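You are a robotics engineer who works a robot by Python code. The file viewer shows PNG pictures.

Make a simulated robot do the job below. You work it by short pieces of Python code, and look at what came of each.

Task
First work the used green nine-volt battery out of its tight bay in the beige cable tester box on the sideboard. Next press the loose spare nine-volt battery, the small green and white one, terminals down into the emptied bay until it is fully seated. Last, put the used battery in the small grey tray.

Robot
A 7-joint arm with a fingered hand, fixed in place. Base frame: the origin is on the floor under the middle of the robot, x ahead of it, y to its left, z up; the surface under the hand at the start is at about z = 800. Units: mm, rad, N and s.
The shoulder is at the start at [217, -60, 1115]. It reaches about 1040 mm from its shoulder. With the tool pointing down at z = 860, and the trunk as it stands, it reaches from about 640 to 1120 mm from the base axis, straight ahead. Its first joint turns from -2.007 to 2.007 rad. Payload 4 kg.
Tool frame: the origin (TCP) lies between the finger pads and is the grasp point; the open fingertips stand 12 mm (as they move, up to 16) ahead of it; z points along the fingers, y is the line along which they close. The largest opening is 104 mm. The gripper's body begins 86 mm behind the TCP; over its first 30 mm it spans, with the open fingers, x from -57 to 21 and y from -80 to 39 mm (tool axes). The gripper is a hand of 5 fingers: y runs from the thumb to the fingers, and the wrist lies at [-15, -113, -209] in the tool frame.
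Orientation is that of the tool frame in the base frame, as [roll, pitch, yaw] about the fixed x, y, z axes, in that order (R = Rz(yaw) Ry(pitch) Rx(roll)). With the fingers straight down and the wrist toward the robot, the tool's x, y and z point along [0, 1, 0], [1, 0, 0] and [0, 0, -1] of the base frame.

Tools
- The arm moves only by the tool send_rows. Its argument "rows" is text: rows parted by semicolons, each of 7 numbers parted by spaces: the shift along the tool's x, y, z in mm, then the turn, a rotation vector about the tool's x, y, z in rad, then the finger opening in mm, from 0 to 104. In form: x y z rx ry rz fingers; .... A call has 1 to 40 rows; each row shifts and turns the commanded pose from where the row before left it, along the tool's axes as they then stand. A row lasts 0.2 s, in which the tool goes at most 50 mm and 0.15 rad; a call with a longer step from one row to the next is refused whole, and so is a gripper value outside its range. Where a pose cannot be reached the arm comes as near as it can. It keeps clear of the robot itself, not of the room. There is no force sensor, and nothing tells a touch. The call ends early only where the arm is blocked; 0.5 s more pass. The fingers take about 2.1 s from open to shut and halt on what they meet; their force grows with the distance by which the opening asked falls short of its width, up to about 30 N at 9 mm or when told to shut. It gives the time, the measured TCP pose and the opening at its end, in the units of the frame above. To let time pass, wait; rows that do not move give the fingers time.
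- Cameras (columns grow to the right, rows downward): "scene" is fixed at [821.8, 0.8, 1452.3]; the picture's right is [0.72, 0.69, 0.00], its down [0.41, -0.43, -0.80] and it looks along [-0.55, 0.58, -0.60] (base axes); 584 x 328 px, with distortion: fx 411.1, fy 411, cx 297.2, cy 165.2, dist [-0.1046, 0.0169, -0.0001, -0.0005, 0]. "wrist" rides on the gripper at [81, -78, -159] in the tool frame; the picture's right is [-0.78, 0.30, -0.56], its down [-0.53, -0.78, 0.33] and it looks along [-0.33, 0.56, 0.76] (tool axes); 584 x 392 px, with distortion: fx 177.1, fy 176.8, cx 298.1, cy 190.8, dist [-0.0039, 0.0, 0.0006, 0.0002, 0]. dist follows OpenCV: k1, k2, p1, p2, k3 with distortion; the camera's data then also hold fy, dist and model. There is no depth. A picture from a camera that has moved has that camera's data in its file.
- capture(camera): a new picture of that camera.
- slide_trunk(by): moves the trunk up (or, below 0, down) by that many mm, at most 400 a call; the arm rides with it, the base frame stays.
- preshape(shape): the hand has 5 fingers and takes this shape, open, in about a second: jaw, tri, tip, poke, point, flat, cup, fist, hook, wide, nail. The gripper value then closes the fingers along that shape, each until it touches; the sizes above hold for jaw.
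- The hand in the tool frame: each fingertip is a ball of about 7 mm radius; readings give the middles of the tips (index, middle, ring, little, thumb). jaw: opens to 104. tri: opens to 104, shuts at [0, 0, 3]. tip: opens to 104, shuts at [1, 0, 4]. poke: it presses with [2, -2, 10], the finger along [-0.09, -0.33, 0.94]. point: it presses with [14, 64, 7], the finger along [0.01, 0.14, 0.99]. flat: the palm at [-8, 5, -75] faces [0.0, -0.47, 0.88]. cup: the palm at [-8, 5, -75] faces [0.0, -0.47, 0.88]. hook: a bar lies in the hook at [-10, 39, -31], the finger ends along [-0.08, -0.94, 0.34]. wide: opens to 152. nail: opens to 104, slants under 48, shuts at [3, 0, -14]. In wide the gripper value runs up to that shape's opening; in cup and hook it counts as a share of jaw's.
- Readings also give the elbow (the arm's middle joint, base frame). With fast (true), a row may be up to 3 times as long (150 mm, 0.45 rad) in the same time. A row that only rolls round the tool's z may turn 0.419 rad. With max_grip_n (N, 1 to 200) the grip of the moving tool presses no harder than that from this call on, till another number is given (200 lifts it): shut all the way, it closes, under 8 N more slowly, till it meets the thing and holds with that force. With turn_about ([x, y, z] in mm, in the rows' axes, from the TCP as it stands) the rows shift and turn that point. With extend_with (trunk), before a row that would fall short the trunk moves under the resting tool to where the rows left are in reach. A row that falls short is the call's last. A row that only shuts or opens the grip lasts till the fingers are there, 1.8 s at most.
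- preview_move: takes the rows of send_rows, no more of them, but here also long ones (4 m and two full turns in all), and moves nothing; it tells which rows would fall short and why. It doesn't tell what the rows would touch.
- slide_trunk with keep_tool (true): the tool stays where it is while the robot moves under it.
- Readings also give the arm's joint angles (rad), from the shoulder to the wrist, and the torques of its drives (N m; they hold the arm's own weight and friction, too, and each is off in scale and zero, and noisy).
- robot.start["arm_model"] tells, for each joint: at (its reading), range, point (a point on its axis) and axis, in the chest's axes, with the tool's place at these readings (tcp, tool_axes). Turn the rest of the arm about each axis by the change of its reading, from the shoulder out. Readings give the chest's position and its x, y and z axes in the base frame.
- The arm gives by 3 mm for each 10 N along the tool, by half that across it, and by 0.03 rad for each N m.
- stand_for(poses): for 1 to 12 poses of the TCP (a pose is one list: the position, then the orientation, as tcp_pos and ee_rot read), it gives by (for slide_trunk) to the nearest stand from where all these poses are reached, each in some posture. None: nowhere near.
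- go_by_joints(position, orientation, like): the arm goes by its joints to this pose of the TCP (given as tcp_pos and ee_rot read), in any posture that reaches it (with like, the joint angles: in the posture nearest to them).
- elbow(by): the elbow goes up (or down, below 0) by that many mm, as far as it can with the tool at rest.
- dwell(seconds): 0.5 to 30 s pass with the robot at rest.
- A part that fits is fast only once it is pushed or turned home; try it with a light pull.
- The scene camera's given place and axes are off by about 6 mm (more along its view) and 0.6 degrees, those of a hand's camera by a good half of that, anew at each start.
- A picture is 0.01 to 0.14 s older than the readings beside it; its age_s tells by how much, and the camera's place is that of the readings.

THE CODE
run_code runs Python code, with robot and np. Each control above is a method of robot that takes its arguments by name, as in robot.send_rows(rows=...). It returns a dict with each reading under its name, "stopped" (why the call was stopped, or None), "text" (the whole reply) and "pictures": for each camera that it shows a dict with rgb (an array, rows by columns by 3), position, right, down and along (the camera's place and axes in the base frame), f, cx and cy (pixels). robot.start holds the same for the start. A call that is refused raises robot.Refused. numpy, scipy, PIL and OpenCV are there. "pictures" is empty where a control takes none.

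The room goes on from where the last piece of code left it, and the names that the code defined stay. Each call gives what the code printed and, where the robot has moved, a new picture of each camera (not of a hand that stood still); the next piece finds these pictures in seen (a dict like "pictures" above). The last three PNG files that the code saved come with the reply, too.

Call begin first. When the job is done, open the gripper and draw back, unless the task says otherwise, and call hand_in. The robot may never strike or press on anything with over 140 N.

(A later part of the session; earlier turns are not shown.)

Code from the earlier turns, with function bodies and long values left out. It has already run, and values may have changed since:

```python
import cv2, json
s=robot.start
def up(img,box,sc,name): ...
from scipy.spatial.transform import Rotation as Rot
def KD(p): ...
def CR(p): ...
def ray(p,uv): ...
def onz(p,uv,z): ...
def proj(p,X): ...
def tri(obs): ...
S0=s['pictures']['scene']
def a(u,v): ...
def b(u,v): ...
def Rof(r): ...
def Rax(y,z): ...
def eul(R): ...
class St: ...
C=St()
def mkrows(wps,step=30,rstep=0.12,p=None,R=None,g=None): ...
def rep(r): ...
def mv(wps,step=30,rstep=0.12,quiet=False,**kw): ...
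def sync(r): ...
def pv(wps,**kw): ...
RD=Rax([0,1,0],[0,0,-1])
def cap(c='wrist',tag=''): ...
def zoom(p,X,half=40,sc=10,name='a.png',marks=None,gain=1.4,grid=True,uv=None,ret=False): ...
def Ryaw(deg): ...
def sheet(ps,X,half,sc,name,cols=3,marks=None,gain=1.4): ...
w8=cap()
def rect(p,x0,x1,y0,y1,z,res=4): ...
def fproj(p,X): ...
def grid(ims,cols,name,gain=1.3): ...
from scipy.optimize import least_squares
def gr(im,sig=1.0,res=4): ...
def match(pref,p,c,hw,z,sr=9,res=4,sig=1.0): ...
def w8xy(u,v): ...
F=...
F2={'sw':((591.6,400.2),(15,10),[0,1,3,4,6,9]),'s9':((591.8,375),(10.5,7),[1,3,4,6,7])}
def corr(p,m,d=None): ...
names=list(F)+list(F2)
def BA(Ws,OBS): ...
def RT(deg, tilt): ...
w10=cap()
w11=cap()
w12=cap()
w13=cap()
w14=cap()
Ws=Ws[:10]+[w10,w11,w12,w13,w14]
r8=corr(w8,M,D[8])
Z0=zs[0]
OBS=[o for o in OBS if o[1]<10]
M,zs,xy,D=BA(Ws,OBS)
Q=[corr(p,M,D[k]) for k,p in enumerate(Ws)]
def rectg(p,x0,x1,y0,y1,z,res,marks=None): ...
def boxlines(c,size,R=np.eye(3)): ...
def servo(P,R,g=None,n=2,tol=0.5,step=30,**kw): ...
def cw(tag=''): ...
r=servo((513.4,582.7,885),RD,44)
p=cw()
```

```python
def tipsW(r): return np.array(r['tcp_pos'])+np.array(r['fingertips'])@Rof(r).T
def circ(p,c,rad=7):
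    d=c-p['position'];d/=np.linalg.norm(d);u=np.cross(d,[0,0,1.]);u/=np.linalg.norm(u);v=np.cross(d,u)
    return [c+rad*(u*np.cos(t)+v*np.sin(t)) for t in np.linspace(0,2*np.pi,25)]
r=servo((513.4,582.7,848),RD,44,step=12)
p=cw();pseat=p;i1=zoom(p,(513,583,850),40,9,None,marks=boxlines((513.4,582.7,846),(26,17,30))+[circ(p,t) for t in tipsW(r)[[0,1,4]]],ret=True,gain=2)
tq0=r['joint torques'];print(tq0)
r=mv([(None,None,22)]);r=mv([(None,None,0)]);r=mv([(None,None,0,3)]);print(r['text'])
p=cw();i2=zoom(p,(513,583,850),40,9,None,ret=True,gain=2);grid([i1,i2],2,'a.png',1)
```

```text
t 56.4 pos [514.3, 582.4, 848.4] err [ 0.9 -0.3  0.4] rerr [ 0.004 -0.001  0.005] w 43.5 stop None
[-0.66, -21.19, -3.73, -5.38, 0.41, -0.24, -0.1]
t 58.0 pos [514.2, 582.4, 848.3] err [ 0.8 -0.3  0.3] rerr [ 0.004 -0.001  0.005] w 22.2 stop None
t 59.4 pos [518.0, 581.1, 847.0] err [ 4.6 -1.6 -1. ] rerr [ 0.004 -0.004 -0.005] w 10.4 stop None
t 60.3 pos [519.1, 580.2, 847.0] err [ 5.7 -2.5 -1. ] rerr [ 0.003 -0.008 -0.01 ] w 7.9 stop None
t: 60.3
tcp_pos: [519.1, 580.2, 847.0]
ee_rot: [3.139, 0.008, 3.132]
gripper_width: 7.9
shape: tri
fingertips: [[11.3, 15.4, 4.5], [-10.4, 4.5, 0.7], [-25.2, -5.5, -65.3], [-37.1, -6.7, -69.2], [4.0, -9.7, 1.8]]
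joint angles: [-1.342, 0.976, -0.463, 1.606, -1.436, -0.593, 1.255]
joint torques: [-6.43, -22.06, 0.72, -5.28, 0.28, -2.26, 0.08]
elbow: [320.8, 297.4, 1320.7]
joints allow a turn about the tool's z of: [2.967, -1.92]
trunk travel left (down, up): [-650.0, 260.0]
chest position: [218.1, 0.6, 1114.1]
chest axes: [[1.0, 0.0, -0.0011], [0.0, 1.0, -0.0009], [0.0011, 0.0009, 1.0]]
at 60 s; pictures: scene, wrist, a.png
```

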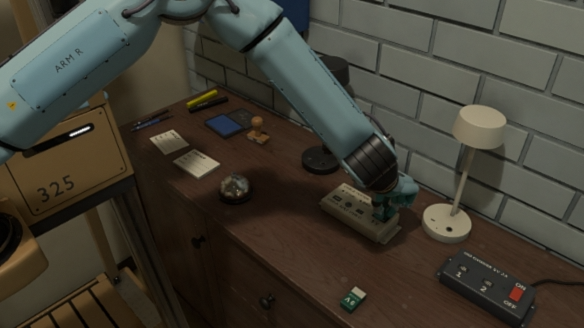

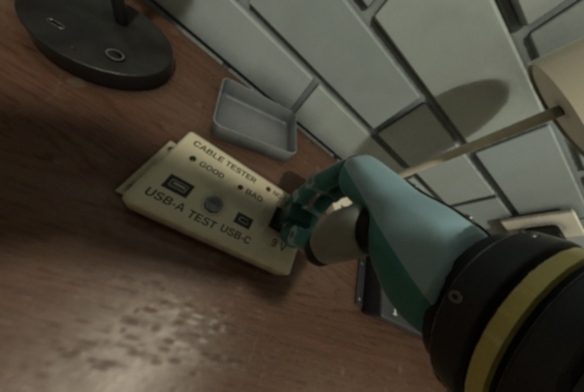

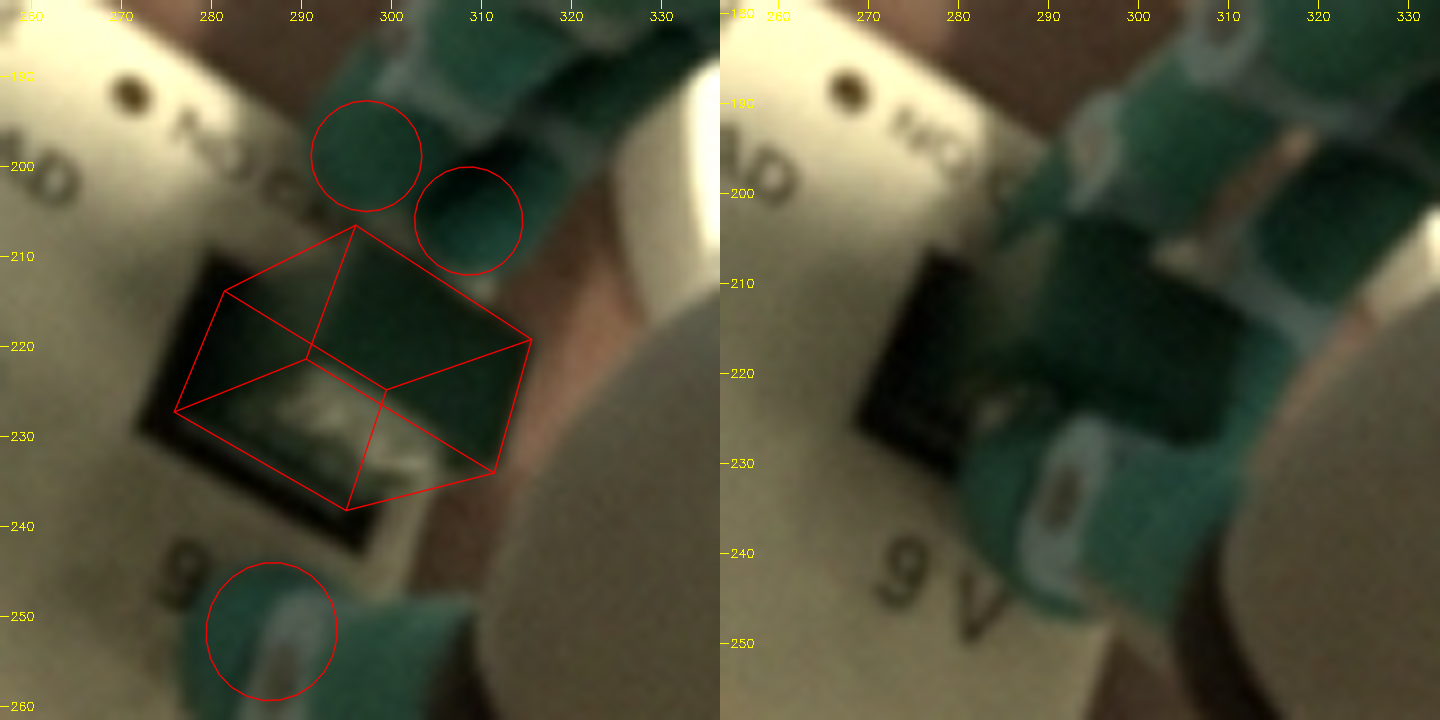

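```python
r=mv([(None,None,36)]);r=mv([(None,None,36,2)]);print(r['fingertips'],r['joint torques'])
p=cw();i1=zoom(p,(513,583,850),40,9,None,marks=boxlines((513.4,582.7,846),(26,17,30))+[circ(p,t) for t in tipsW(r)[[0,1,4]]],ret=True,gain=2)
i2=zoom(p,(513,583,850),40,9,None,ret=True,gain=2);grid([i1,i2],2,'a.png',1)
print(tipsW(r))
```

```text
t 62.1 pos [514.3, 581.9, 848.4] err [ 0.9 -0.8  0.4] rerr [0.005 0.    0.005] w 37.7 stop None
t 62.7 pos [514.4, 581.8, 848.4] err [ 1.  -0.9  0.4] rerr [0.005 0.    0.005] w 37.3 stop None
[[9.1, 24.8, 3.6], [-8.6, 25.6, 3.7], [-24.6, -6.9, -55.1], [-35.4, -9.1, -62.9], [0.6, -26.2, 3.1]] [-1.2, -21.35, -3.64, -5.38, 0.38, -0.2, -0.02]
[[505.186 606.574 844.914]
 [522.882 607.456 844.818]
 [539.033 574.76  903.468]
 [549.843 572.574 911.258]
 [513.92  555.612 845.18 ]]
at 63 s; pictures: scene, wrist, a.png
```

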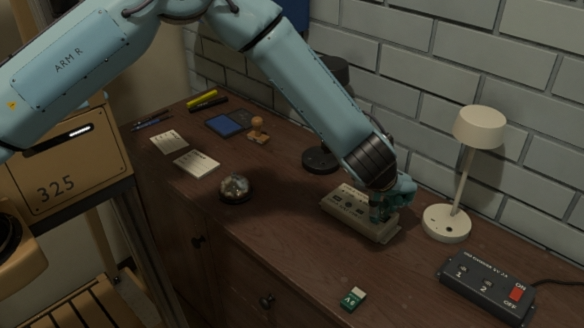

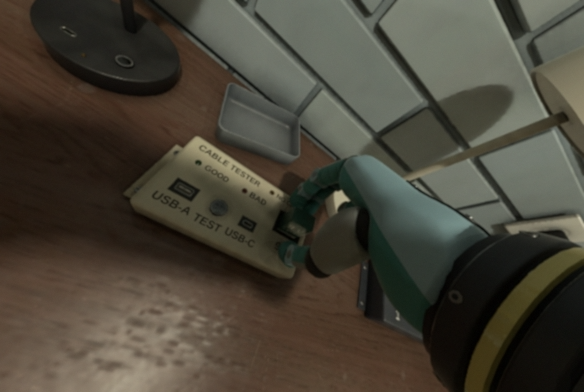

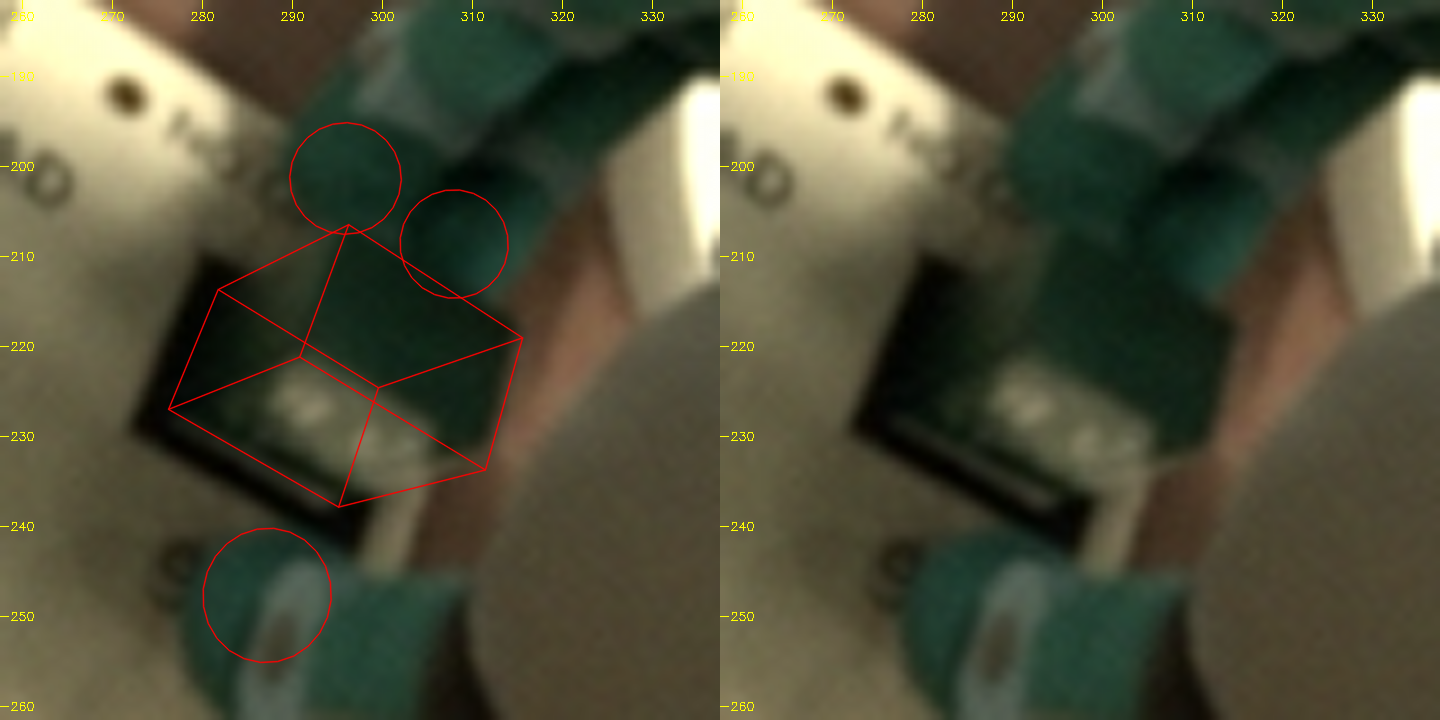

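```python
r=mv([(C.p+[-2.0,0.6,0],None,None,2)])
for gn in (6,12,18):
    r=mv([(None,None,0),(None,None,0,3)],max_grip_n=gn);print(gn,[r['fingertips'][i] for i in (0,1,4)],r['joint torques'])
    if abs(r['fingertips'][0][1]-r['fingertips'][1][1])>3: break
print(tipsW(r)[[0,1,4]])
p=cw();zoom(p,(513,583,850),40,9,'a.png',gain=2)
```

```text
t 63.5 pos [511.9, 583.1, 847.2] err [ 0.5 -0.2 -0.8] rerr [0.005 0.    0.005] w 37.3 stop None
t 66.6 pos [511.7, 583.0, 846.8] err [ 0.3 -0.3 -1.2] rerr [0.007 0.    0.005] w 15.7 stop None
6 [[9.1, 14.3, 3.9], [-9.0, 15.5, 2.4], [-0.3, -14.0, 2.3]] [0.56, -21.51, -4.83, -5.67, 0.13, -0.13, -0.08]
t 67.4 pos [512.1, 583.0, 847.3] err [ 0.7 -0.3 -0.7] rerr [0.006 0.    0.   ] w 12.6 stop None
12 [[9.3, 12.8, 4.6], [-8.4, 14.1, 3.5], [-0.3, -14.0, 2.3]] [0.53, -21.17, -4.58, -4.63, 0.16, 0.13, -0.17]
t 68.3 pos [512.0, 582.9, 847.0] err [ 0.6 -0.4 -1. ] rerr [0.006 0.    0.   ] w 12.8 stop None
18 [[8.1, 13.2, 3.7], [-7.6, 14.2, 4.2], [-0.1, -12.8, 1.8]] [0.62, -21.35, -4.86, -5.36, 0.11, 0.09, -0.06]
[[503.895 596.117 843.374]
 [519.594 597.126 842.879]
 [512.105 570.11  845.128]]
a.png origin 260 184 scale 9
at 68 s; pictures: scene, wrist, a.png
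```

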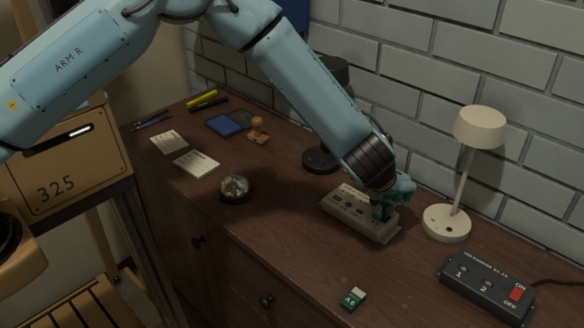

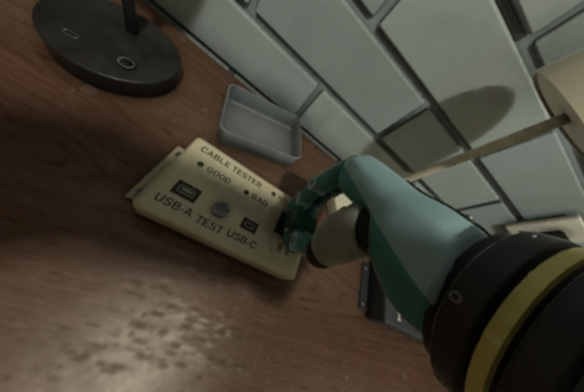

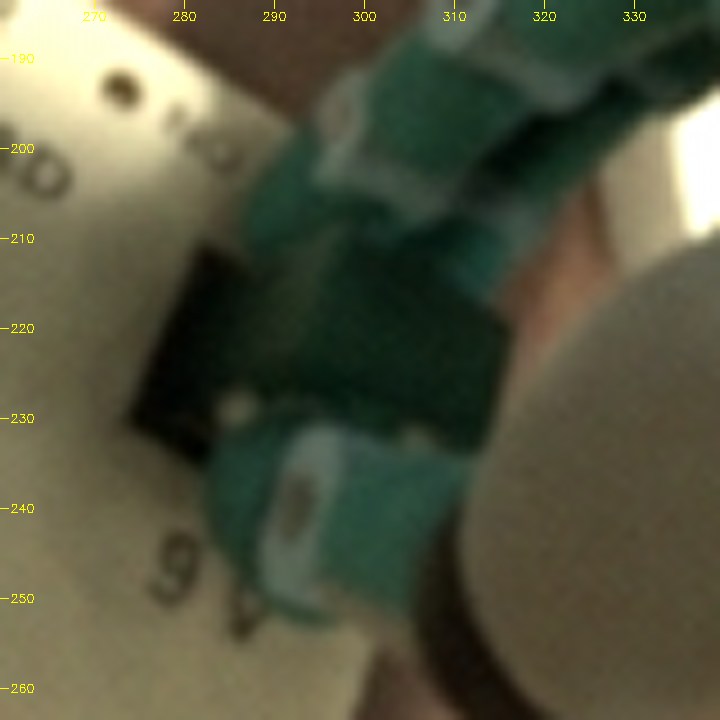

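```python
AM=s['arm_model']
def fk(q):
    T=np.eye(4);pts=[];axs=[]
    for i in range(7):
        ax=np.array(AM['axis'][i]);pt=np.array(AM['point'][i])
        pts.append(T[:3,:3]@pt+T[:3,3]);axs.append(T[:3,:3]@ax)
        Rj=Rot.from_rotvec(ax*(q[i]-AM['at'][i])).as_matrix();Tj=np.eye(4);Tj[:3,:3]=Rj;Tj[:3,3]=pt-Rj@pt;T=T@Tj
    return T[:3,:3]@np.array(AM['tcp'])+T[:3,3],np.array(pts),np.array(axs)
def force(r,r0):
    tcp,pts,axs=fk(r['joint angles']);J=np.cross(axs,(tcp-pts)/1000)
    dt=np.array(r['joint torques'])-np.array(r0['joint torques'])
    return np.linalg.lstsq(J,dt,rcond=None)[0].round(1)   # force exerted by the hand
print(fk(r['joint angles'])[0]+r['chest position'])
def st(r,r0): print('  F',force(r,r0),'tips',[r['fingertips'][i] for i in (0,1,4)])
r=mv([(None,None,0,3)],max_grip_n=24);rb=r;st(r,rb);PG=C.p.copy()
for i in range(3):
    r=mv([(C.p+[0,0,2],None,None,2)]);st(r,rb)
p=cw();zoom(p,(513,583,850),40,9,'a.png',gain=2)
```

```text
[511.281 581.634 849.375]
t 69.0 pos [512.4, 583.2, 847.4] err [ 1.  -0.1 -0.6] rerr [ 0.006 -0.    -0.002] w 11.7 stop None
  F [0. 0. 0.] tips [[9.5, 13.1, 4.1], [-7.6, 14.2, 4.2], [-0.1, -12.8, 1.8]]
t 69.7 pos [512.4, 583.3, 847.5] err [ 1.  -0.  -2.5] rerr [ 0.006 -0.    -0.002] w 11.8 stop None
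  F [0.9 2.4 0.8] tips [[9.5, 13.1, 4.1], [-7.6, 14.2, 4.2], [-0.1, -12.8, 1.8]]
t 70.2 pos [512.5, 583.5, 847.9] err [ 1.1  0.2 -4.1] rerr [0.004 0.    0.   ] w 11.7 stop None
  F [1.5 2.1 3.9] tips [[9.5, 13.1, 4.1], [-7.6, 14.2, 4.2], [-0.1, -12.8, 1.8]]
t 71.1 pos [513.4, 582.8, 850.5] err [ 2.  -0.5 -3.5] rerr [0.005 0.002 0.004] w 11.8 stop None
  F [2.5 3.2 3.9] tips [[9.5, 13.1, 4.1], [-7.6, 14.2, 4.2], [-0.1, -12.8, 1.8]]
a.png origin 258 183 scale 9
at 71 s; pictures: scene, wrist, a.png
```

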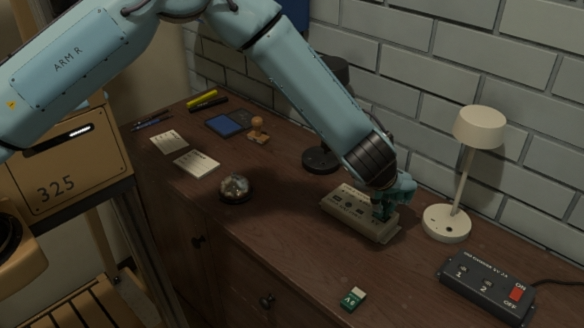

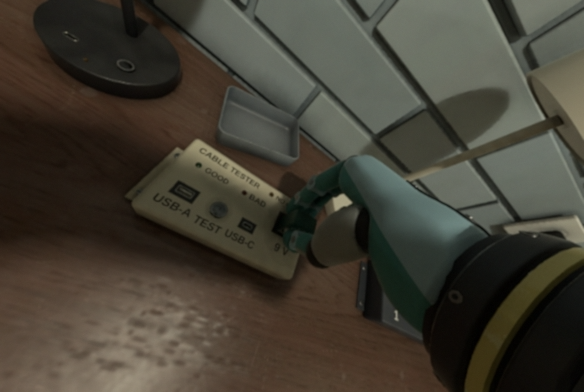

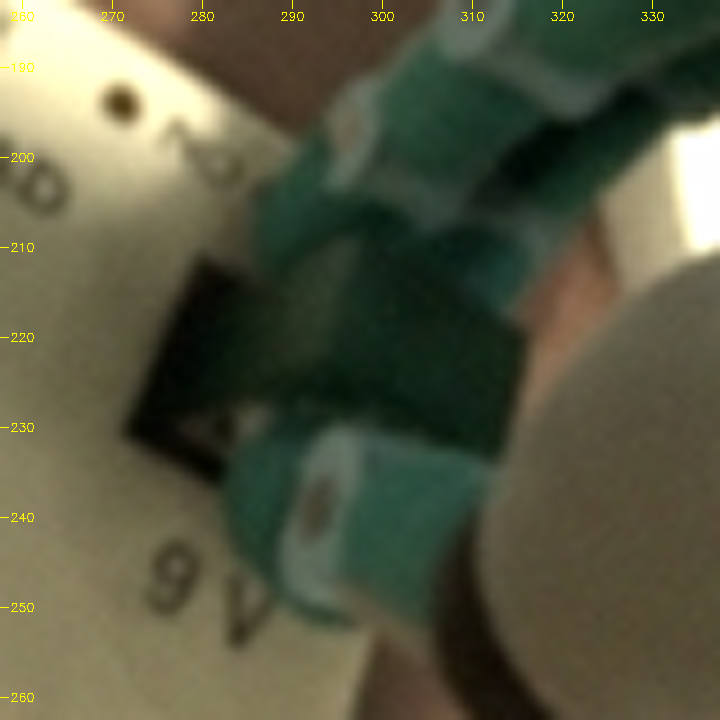

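```python
ims=[]
for i in range(6):
    r=mv([(C.p+[-0.3 if i<2 else 0,0,2.5],None,None,2)]);st(r,rb)
    if i%2: ims.append(zoom(cw(),None,40,7,None,uv=(295,225),gain=2,ret=True))
    if C.p[2]-r['tcp_pos'][2]>9: break
grid(ims,3,'a.png',1)
```

```text
t 71.7 pos [512.1, 581.6, 855.1] err [ 1.  -1.7 -1.4] rerr [ 0.007 -0.002  0.002] w 12.0 stop None
  F [1.  2.  0.6] tips [[9.5, 13.1, 4.1], [-7.6, 14.2, 4.2], [-0.1, -12.8, 1.8]]
t 72.3 pos [512.2, 582.5, 858.9] err [ 1.4 -0.8 -0.1] rerr [0.007 0.002 0.005] w 12.0 stop None
  F [ 0.9  0.8 -0.8] tips [[9.5, 13.1, 4.1], [-7.6, 14.2, 4.2], [-0.1, -12.8, 1.8]]
t 73.1 pos [513.3, 581.7, 860.2] err [ 2.5 -1.6 -1.3] rerr [0.004 0.001 0.003] w 12.1 stop None
  F [ 1.   2.8 -0.6] tips [[9.5, 13.1, 4.1], [-8.7, 14.4, 2.8], [-0.1, -12.8, 1.8]]
t 73.9 pos [512.5, 582.2, 861.8] err [ 1.7 -1.1 -2.2] rerr [0.004 0.001 0.003] w 12.1 stop None
  F [ 1.9  5.6 -3.3] tips [[9.5, 13.1, 4.1], [-8.7, 14.4, 2.8], [-0.1, -12.8, 1.8]]
t 74.8 pos [513.0, 582.4, 865.6] err [ 2.2 -0.9 -0.9] rerr [ 0.003 -0.001  0.004] w 12.1 stop None
  F [ 1.3  3.4 -1.2] tips [[9.5, 13.1, 4.1], [-8.7, 14.4, 2.8], [-0.1, -12.8, 1.8]]
t 75.4 pos [511.7, 582.4, 866.1] err [ 0.9 -0.9 -2.9] rerr [ 0.003 -0.001  0.004] w 12.1 stop None
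  F [ 0.7  3.  -0.8] tips [[9.5, 13.1, 4.1], [-8.7, 14.4, 2.8], [-0.1, -12.8, 1.8]]
at 75 s; pictures: scene, wrist, a.png
```

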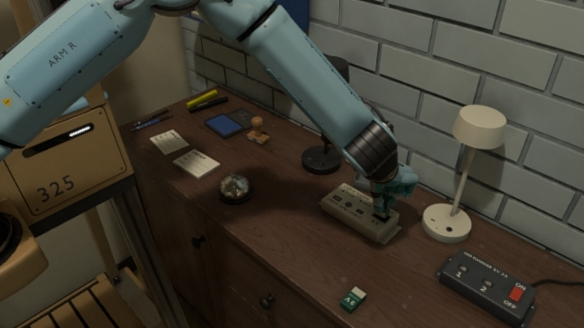

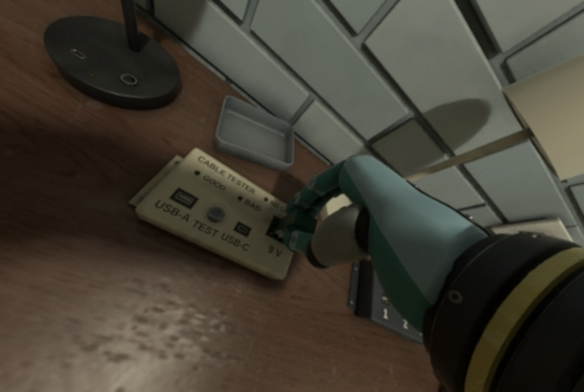

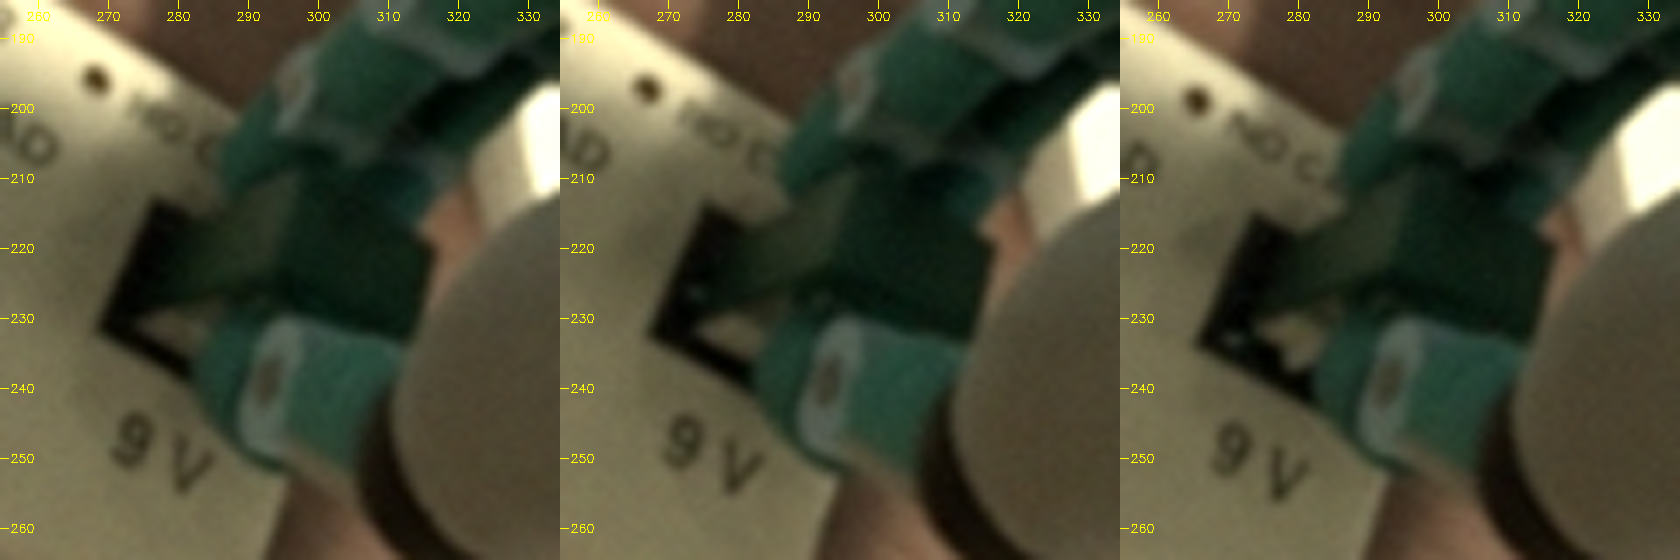

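```python
r=mv([(C.p+[0,0,12],None,None,3)],max_grip_n=12);st(r,rb)
r=mv([(C.p+[0,0,25],None,None,3)]);st(r,rb)
p=cw();i1=zoom(p,None,40,9,None,uv=(290,228),gain=2,ret=True)
ps=cap('scene');i2=zoom(ps,np.array(r['tcp_pos'])+[0,0,-15],30,12,None,gain=2,ret=True)
grid([i1,i2],2,'a.png',1)
```

```text
t 76.5 pos [510.9, 580.5, 879.6] err [ 0.1 -2.8 -1.4] rerr [ 0.003 -0.001  0.004] w 12.7 stop None
  F [ 1.1  4.3 -1.3] tips [[8.3, 13.3, 4.2], [-9.0, 14.1, 3.6], [-0.7, -13.6, 1.8]]
t 77.6 pos [511.1, 582.0, 905.5] err [ 0.3 -1.3 -0.5] rerr [ 0.004 -0.001  0.002] w 12.3 stop None
  F [ 2.5  5.8 -2. ] tips [[8.4, 11.9, 4.4], [-9.0, 14.1, 3.6], [-0.6, -13.8, 2.7]]
at 78 s; pictures: scene, wrist, a.png
```

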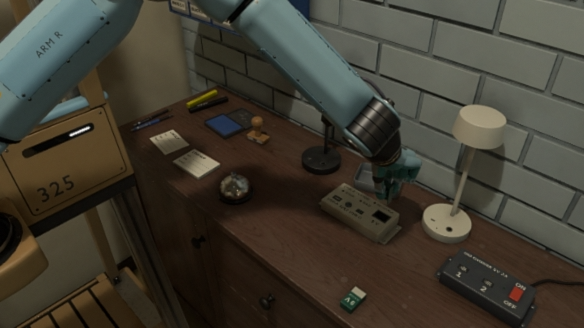

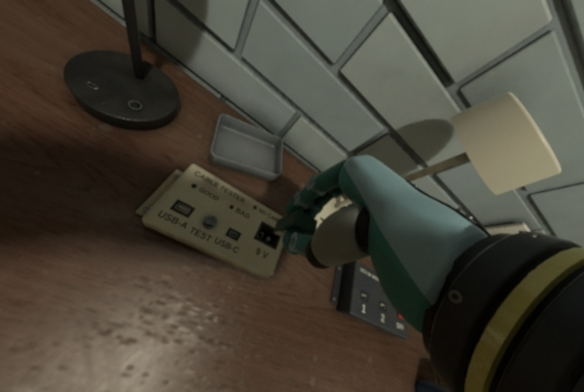

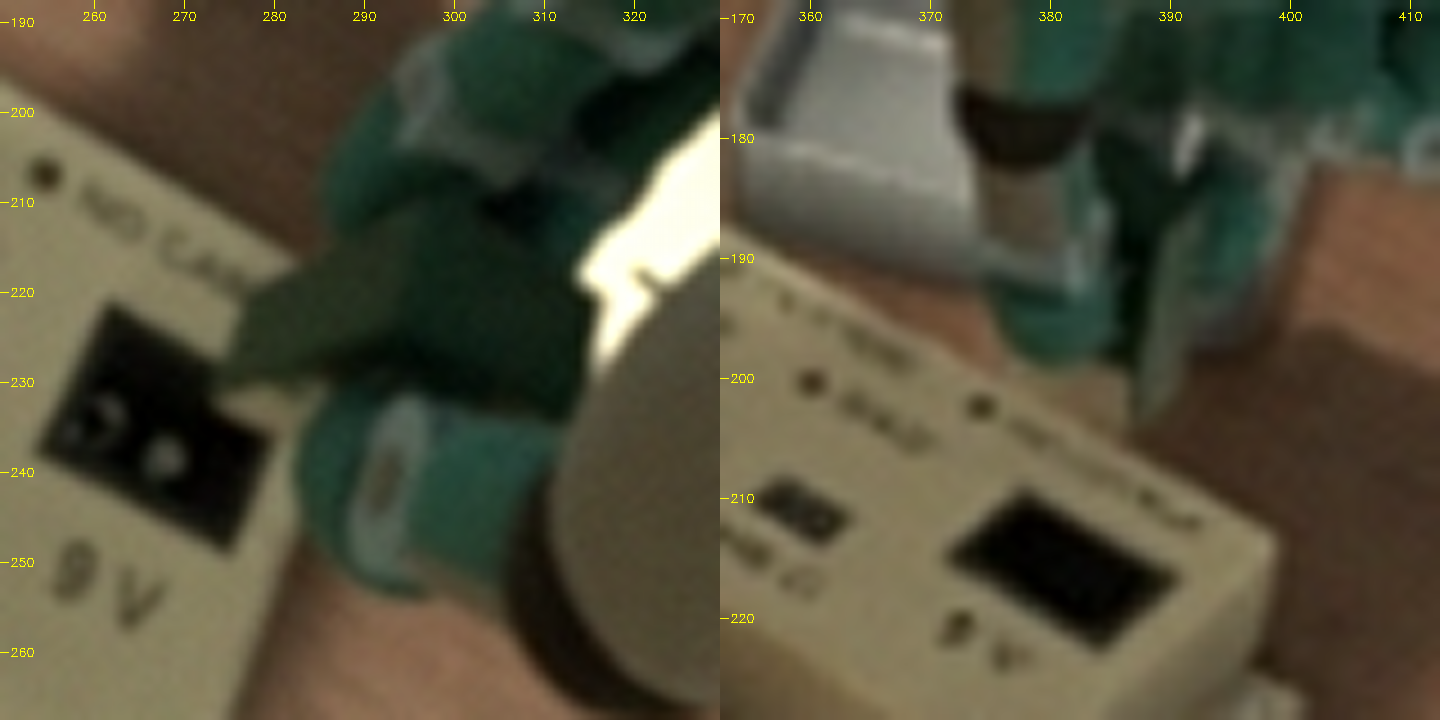

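```python
# calibrate scene camera on box-top features + spare
r8=Q[8];so=[]
for n,(c0,hw) in F.items():
    c=xy[names.index(n)];X,sc=match(r8,S0,c,hw,831,sr=16,sig=2.2)
    if sc>0.75: so.append((np.r_[c,831],fproj(S0,X)[0]));print(n,(X[:2]-c).round(1),round(sc,2))
for n,(c0,hw,_) in F2.items():
    c=xy[names.index(n)];X,sc=match(Q[3],S0,c,hw,818,sr=18,sig=2)
    if sc>0.7: so.append((np.r_[c,818],fproj(S0,X)[0]));print(n,(X[:2]-c).round(1),round(sc,2))
def rs(m): q=corr(S0,m);return np.r_[np.ravel([(fproj(q,X)[0]-uv)/0.25 for X,uv in so]),m[:3]/[5,5,8],m[3:]/0.01]
o=least_squares(rs,np.zeros(6),loss='soft_l1',x_scale='jac');MS=o.x;print(MS,np.abs(o.fun[:-6]).max()*.25)
def cs(): return corr(cap('scene'),MS)
def tb(r,c,Rb=np.eye(3),size=(26.5,17.5,45.4)):
    R=Rof(r);return boxlines(np.array(r['tcp_pos'])+R@np.array(c),size,R@Rb)
r=mv([((500,500,905),RD,None),((420,440,880),RD,None)],step=20)
p=cw();ps=cs();cb=(-1.0,-0.2,9.1)
ims=[zoom(p,None,35,8,None,uv=(292,224),gain=2,ret=True,marks=m) for m in (None,tb(r,cb))]+[zoom(ps,np.array(r['tcp_pos'])+[0,0,-15],20,14,None,gain=2,ret=True,marks=m) for m in (None,tb(r,cb))]
grid(ims,2,'a.png',1)
```

```text
cable [-10.2  12.6] 0.9
tester [-9.5 12.1] 0.93
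good [-9.9 12.3] 0.92
bad [-8.8 12.1] 0.94
ua [-9.6 11.4] 0.94
test [-9.6 11.7] 0.79
uc [-8.5 11.1] 0.93
9v [-7.7 11.2] 0.95
ucs [-8.3 11.3] 0.95
sw [-5.5  7.9] 0.87
s9 [-5.   7.4] 0.88
[-1.064  0.999  4.214 -0.01   0.002  0.003] 0.24892522838442233
t 80.8 pos [422.7, 437.5, 878.9] err [ 2.7 -2.5 -1.1] rerr [ 0.004 -0.001  0.002] w 12.3 stop None
at 81 s; pictures: scene, wrist, a.png
```

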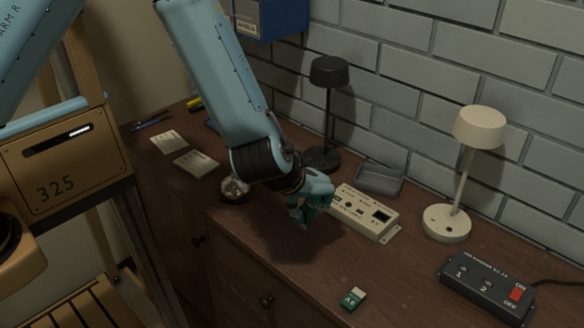

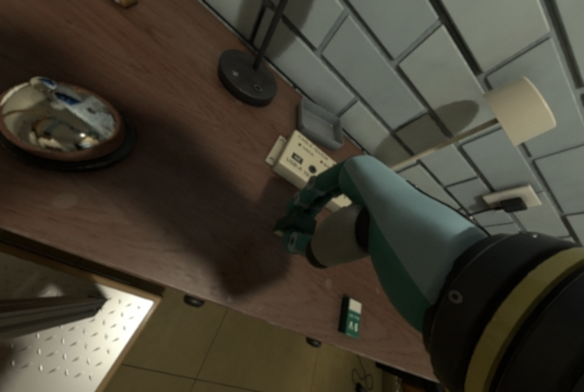

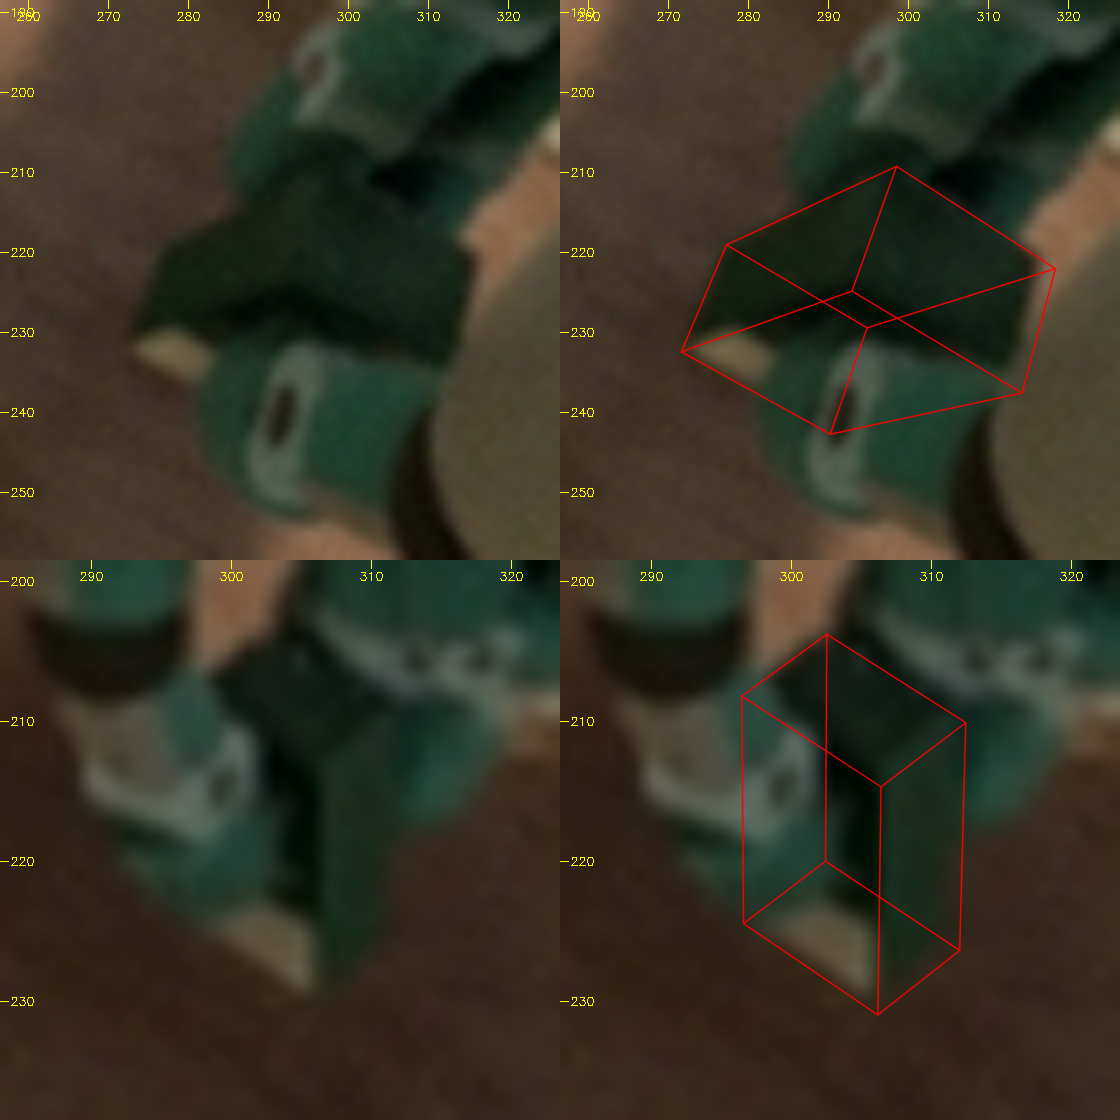

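```python
r=servo((420,445,846),RD,None,step=10,n=1);r0=r
for i in range(9):
    r=mv([(C.p+[0,0,-1.5],None,None,1)]);print('   ',force(r,r0))
    if r['tcp_pos'][2]-C.p[2]>2.5: break
p=cw();ps=cs()
ims=[zoom(p,None,35,8,None,uv=(292,224),gain=2,ret=True,marks=m) for m in (None,tb(r,cb))]+[zoom(ps,np.array(r['tcp_pos'])+[0,0,-15],20,14,None,gain=2,ret=True,marks=m) for m in (None,tb(r,cb))]
grid(ims,2,'a.png',1)
```

```text
t 82.8 pos [420.2, 445.4, 844.6] err [ 0.2  0.4 -1.4] rerr [-0.009 -0.001  0.005] w 13.4 stop None
t 83.3 pos [421.2, 447.0, 843.9] err [ 1.2  2.  -0.6] rerr [-0.009 -0.     0.005] w 13.4 stop None
    [-0.1  0.6 -1.7]
t 83.7 pos [419.9, 446.4, 842.6] err [-0.1  1.4 -0.4] rerr [-0.009  0.003  0.001] w 13.4 stop None
    [-0.4 -0.2  0.1]
t 84.3 pos [420.8, 444.2, 840.6] err [ 0.8 -0.8 -0.9] rerr [-0.009  0.003  0.001] w 13.4 stop None
    [ 0.  -0.6  0.3]
t 84.8 pos [420.1, 446.0, 840.3] err [0.1 1.  0.3] rerr [-0.009  0.003  0.001] w 13.4 stop None
    [ 0.1  0.4 -0.9]
t 85.3 pos [419.8, 446.8, 837.7] err [-0.2  1.8 -0.8] rerr [-0.009  0.003  0.001] w 13.4 stop None
    [-0.1  1.  -1. ]
t 85.8 pos [420.7, 445.2, 835.6] err [ 0.7  0.2 -1.4] rerr [-0.01   0.002  0.004] w 13.4 stop None
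    [ 0.2  1.4 -1.2]
t 86.4 pos [419.6, 446.1, 835.6] err [-0.4  1.1  0.1] rerr [-0.01   0.002  0.004] w 13.4 stop None
    [-0.9 -1.   0.8]
t 87.1 pos [420.7, 446.8, 833.5] err [ 0.7  1.8 -0.5] rerr [-0.01   0.002  0.004] w 13.4 stop None
    [-1.1 -1.4  0.7]
t 87.6 pos [420.6, 446.8, 833.3] err [0.6 1.8 0.8] rerr [-0.011  0.002  0.003] w 13.5 stop None
    [-0.6 -0.3 -0.7]
at 88 s; pictures: scene, wrist, a.png
```

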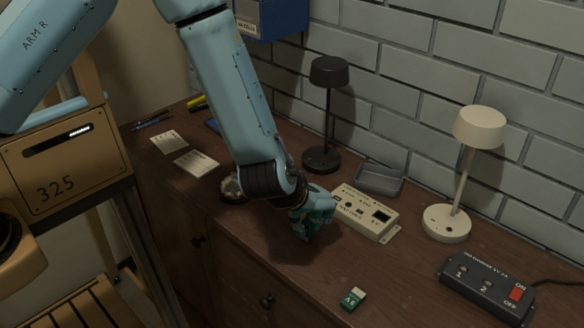

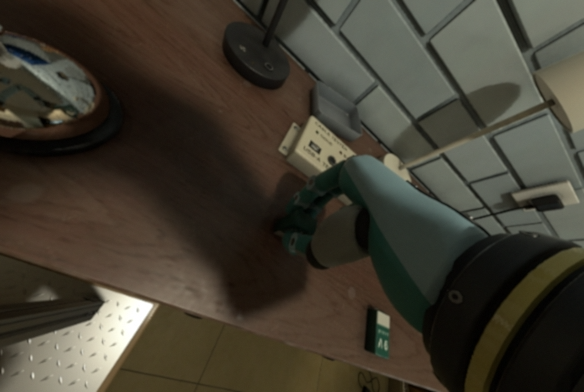

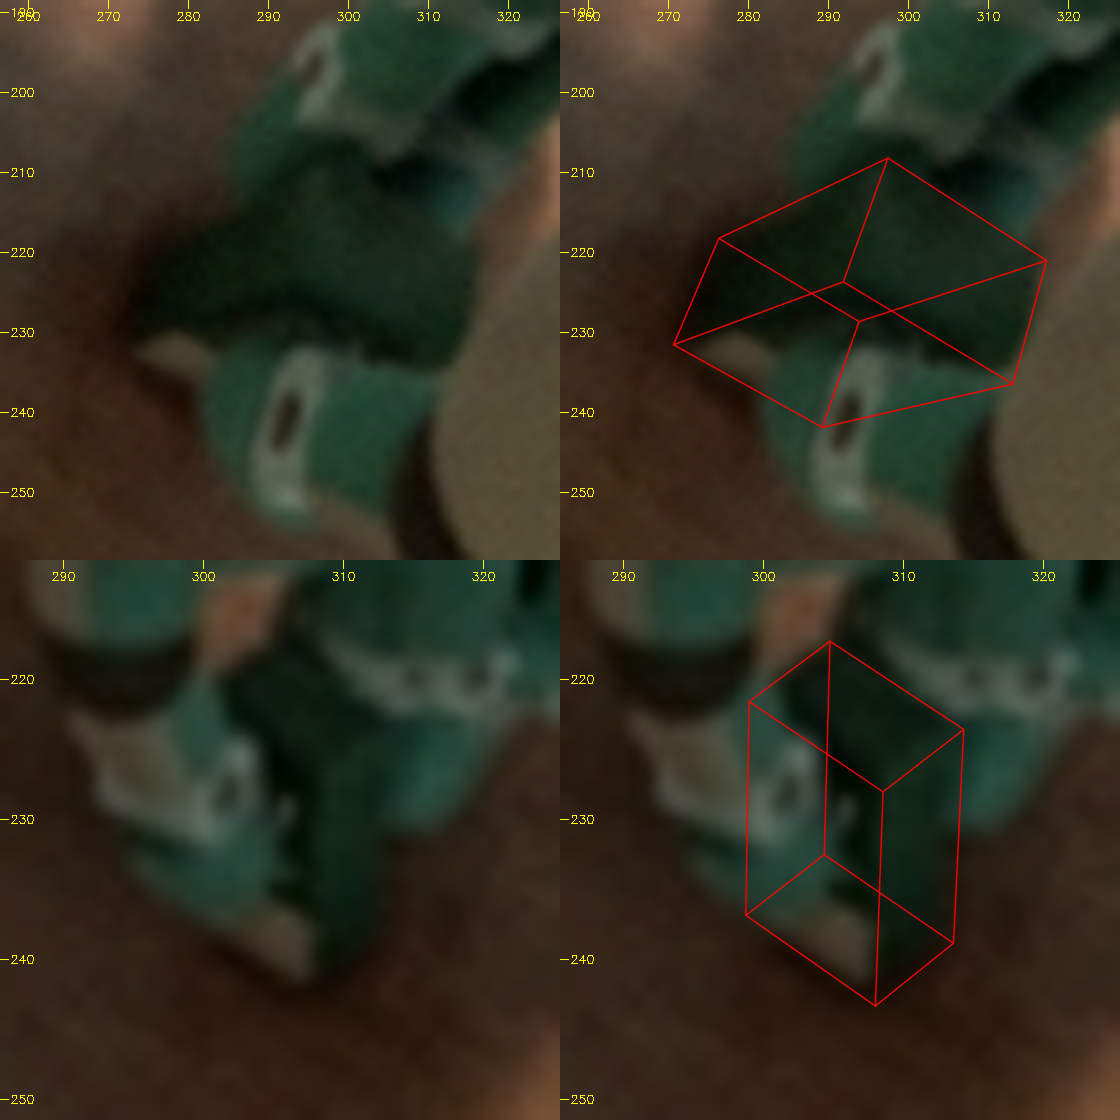

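```python
for i in range(4):
    r=mv([(C.p+[0,0,-1.2],None,None,1)]);print('   ',force(r,r0))
    if r['tcp_pos'][2]-C.p[2]>2.2: break
p=cw();ps=cs()
ims=[zoom(p,None,35,8,None,uv=(292,224),gain=2.5,ret=True)]+[zoom(ps,np.array(r['tcp_pos'])+[0,0,-15],20,14,None,gain=2.5,ret=True)]
grid(ims,2,'a.png',1)
```

```text
t 88.0 pos [420.8, 446.6, 833.0] err [0.8 1.6 1.7] rerr [-0.008  0.001  0.003] w 13.8 stop None
    [-0.2 -0.7 -3. ]
t 88.3 pos [420.1, 446.5, 832.3] err [0.1 1.5 2.2] rerr [-0.008  0.002  0.002] w 14.0 stop None
    [-0.8 -0.4 -4.8]
at 88 s; pictures: scene, wrist, a.png
```

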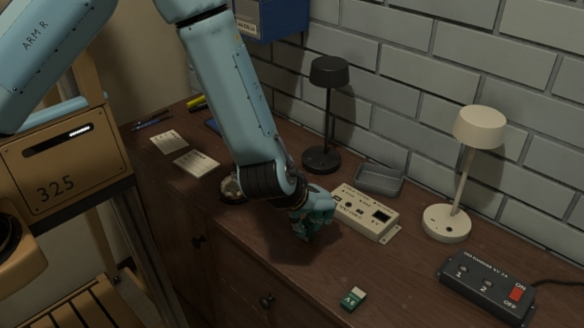

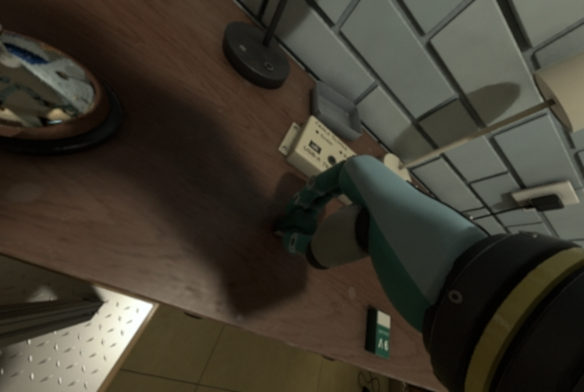

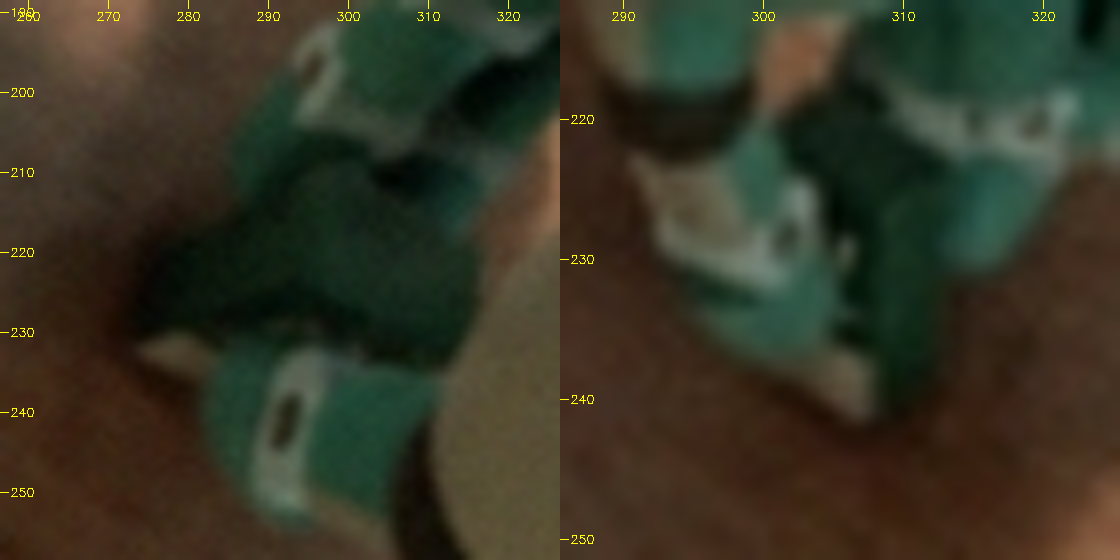

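```python
r=mv([(C.p+[0,0,1.5],None,None,2)],max_grip_n=4)
r=mv([(None,None,0,3)],max_grip_n=1.5)
r=mv([(None,None,22),(None,None,22,3)]);print(r['fingertips'])
def two(r,uv=(292,224),dz=-15,gain=2.5):
    p=cw();ps=cs()
    return [zoom(p,None,35,8,None,uv=uv,gain=gain,ret=True)]+[zoom(ps,np.array(r['tcp_pos'])+[0,0,dz],20,14,None,gain=gain,ret=True)]
ims=two(r)
r=mv([(None,None,27),(None,None,27,3)]);ims+=two(r)
grid(ims,2,'a.png',1)
```

```text
t 89.3 pos [420.0, 446.4, 832.4] err [0.  1.4 0.8] rerr [-0.009  0.002  0.003] w 14.5 stop None
t 90.4 pos [419.8, 446.4, 831.9] err [-0.2  1.4  0.3] rerr [-0.009  0.002  0.003] w 14.2 stop None
t 92.3 pos [420.9, 446.6, 830.6] err [ 0.9  1.6 -1. ] rerr [-0.009  0.003  0.002] w 20.0 stop None
[[9.0, 18.4, 4.4], [-7.8, 18.0, 3.7], [-25.1, -6.5, -56.9], [-36.1, -7.8, -62.6], [0.3, -18.9, 3.2]]
t 93.5 pos [420.9, 446.6, 830.6] err [ 0.9  1.6 -1. ] rerr [-0.009  0.003  0.002] w 24.3 stop None
at 94 s; pictures: scene, wrist, a.png
```

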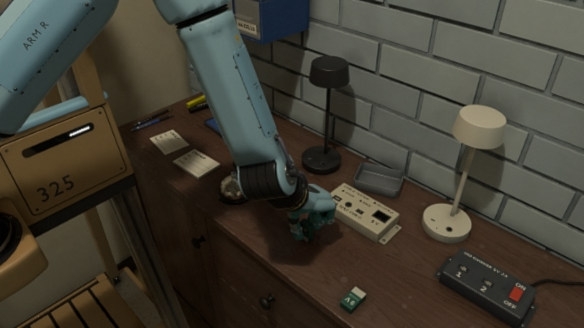

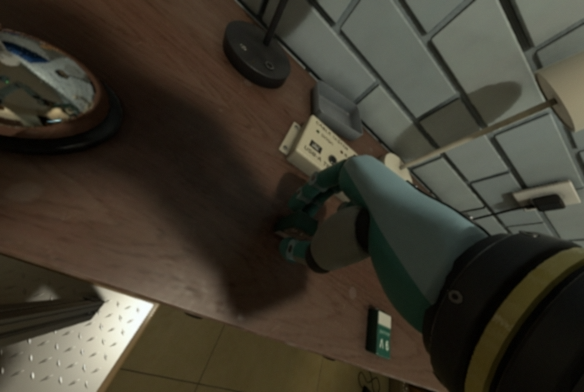

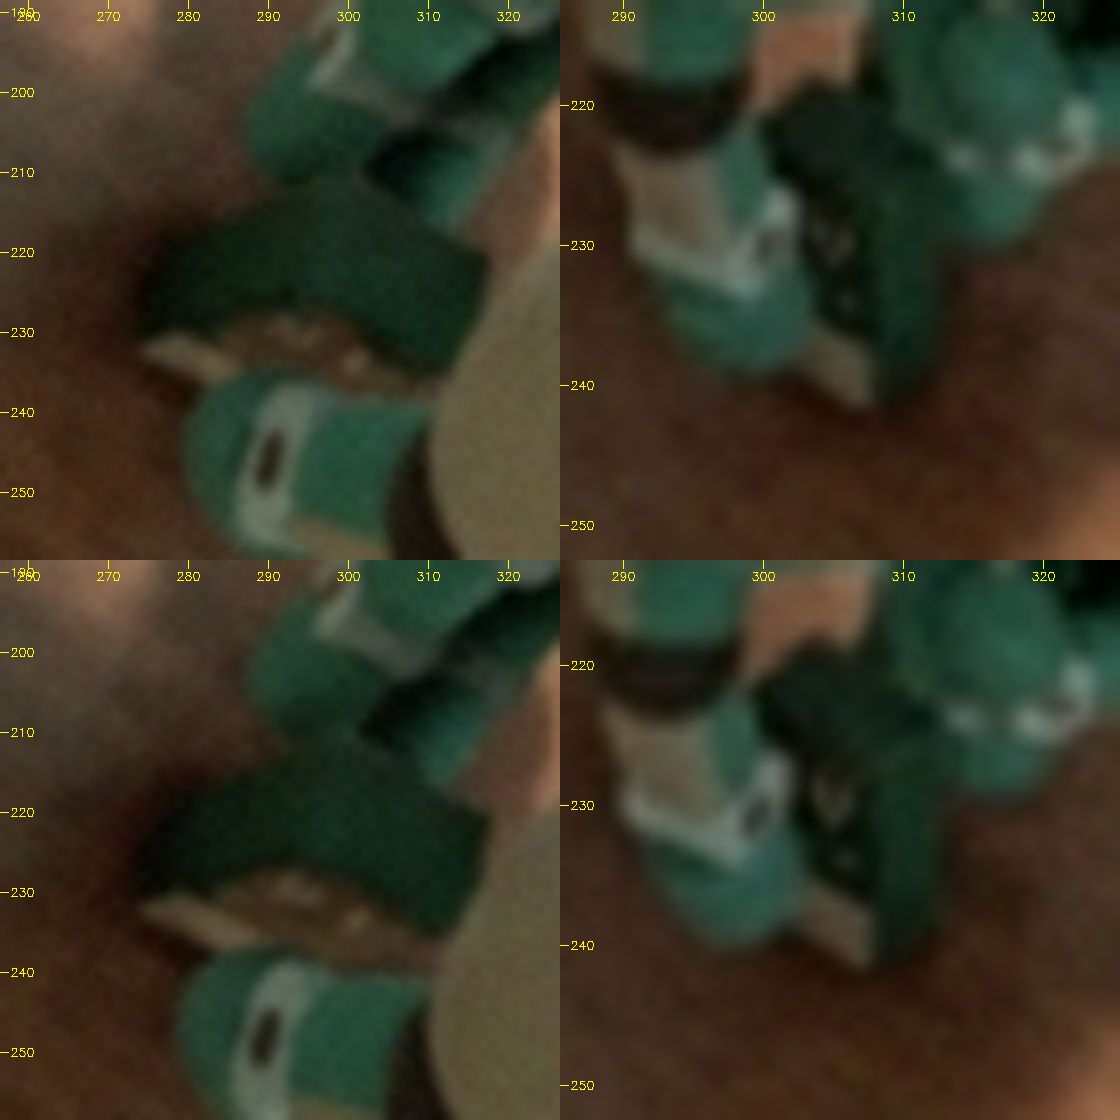

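```python
r=mv([(None,None,50),(None,None,50,2)],max_grip_n=12)
r=mv([(C.p+[0,0,80],None,None)],step=20)
pu1=cw()
r=mv([((520,470,930),Ryaw(45),60),((570,480,885),Ryaw(0),60)]);pb1=cw()
r=mv([((590,500,880),Ryaw(0),60)]);pb2=cw()
grid([rectg(p,485,545,555,615,831,9) for p in (pb1,pb2)]+[rectg(p,485,545,555,615,815,9) for p in (pb1,pb2)],2,'a.png',1.5)
sheet([pu1,pb1,pb2],(420,445,825),(40,40),7,'b.png')
```

```text
t 95.1 pos [420.9, 446.6, 830.6] err [ 0.9  1.6 -1. ] rerr [-0.009  0.003  0.002] w 46.5 stop None
t 96.4 pos [420.2, 445.3, 910.6] err [ 0.2  0.3 -1. ] rerr [-0.009  0.003  0.002] w 46.5 stop None
t 103.0 pos [570.0, 481.8, 882.9] err [ 0.   1.8 -2.1] rerr [-0.003 -0.001  0.001] w 60.2 stop None
t 103.7 pos [590.1, 502.3, 878.2] err [ 0.1  2.3 -1.8] rerr [-0.005  0.001  0.001] w 60.2 stop None
at 104 s; pictures: scene, wrist, a.png, b.png
```

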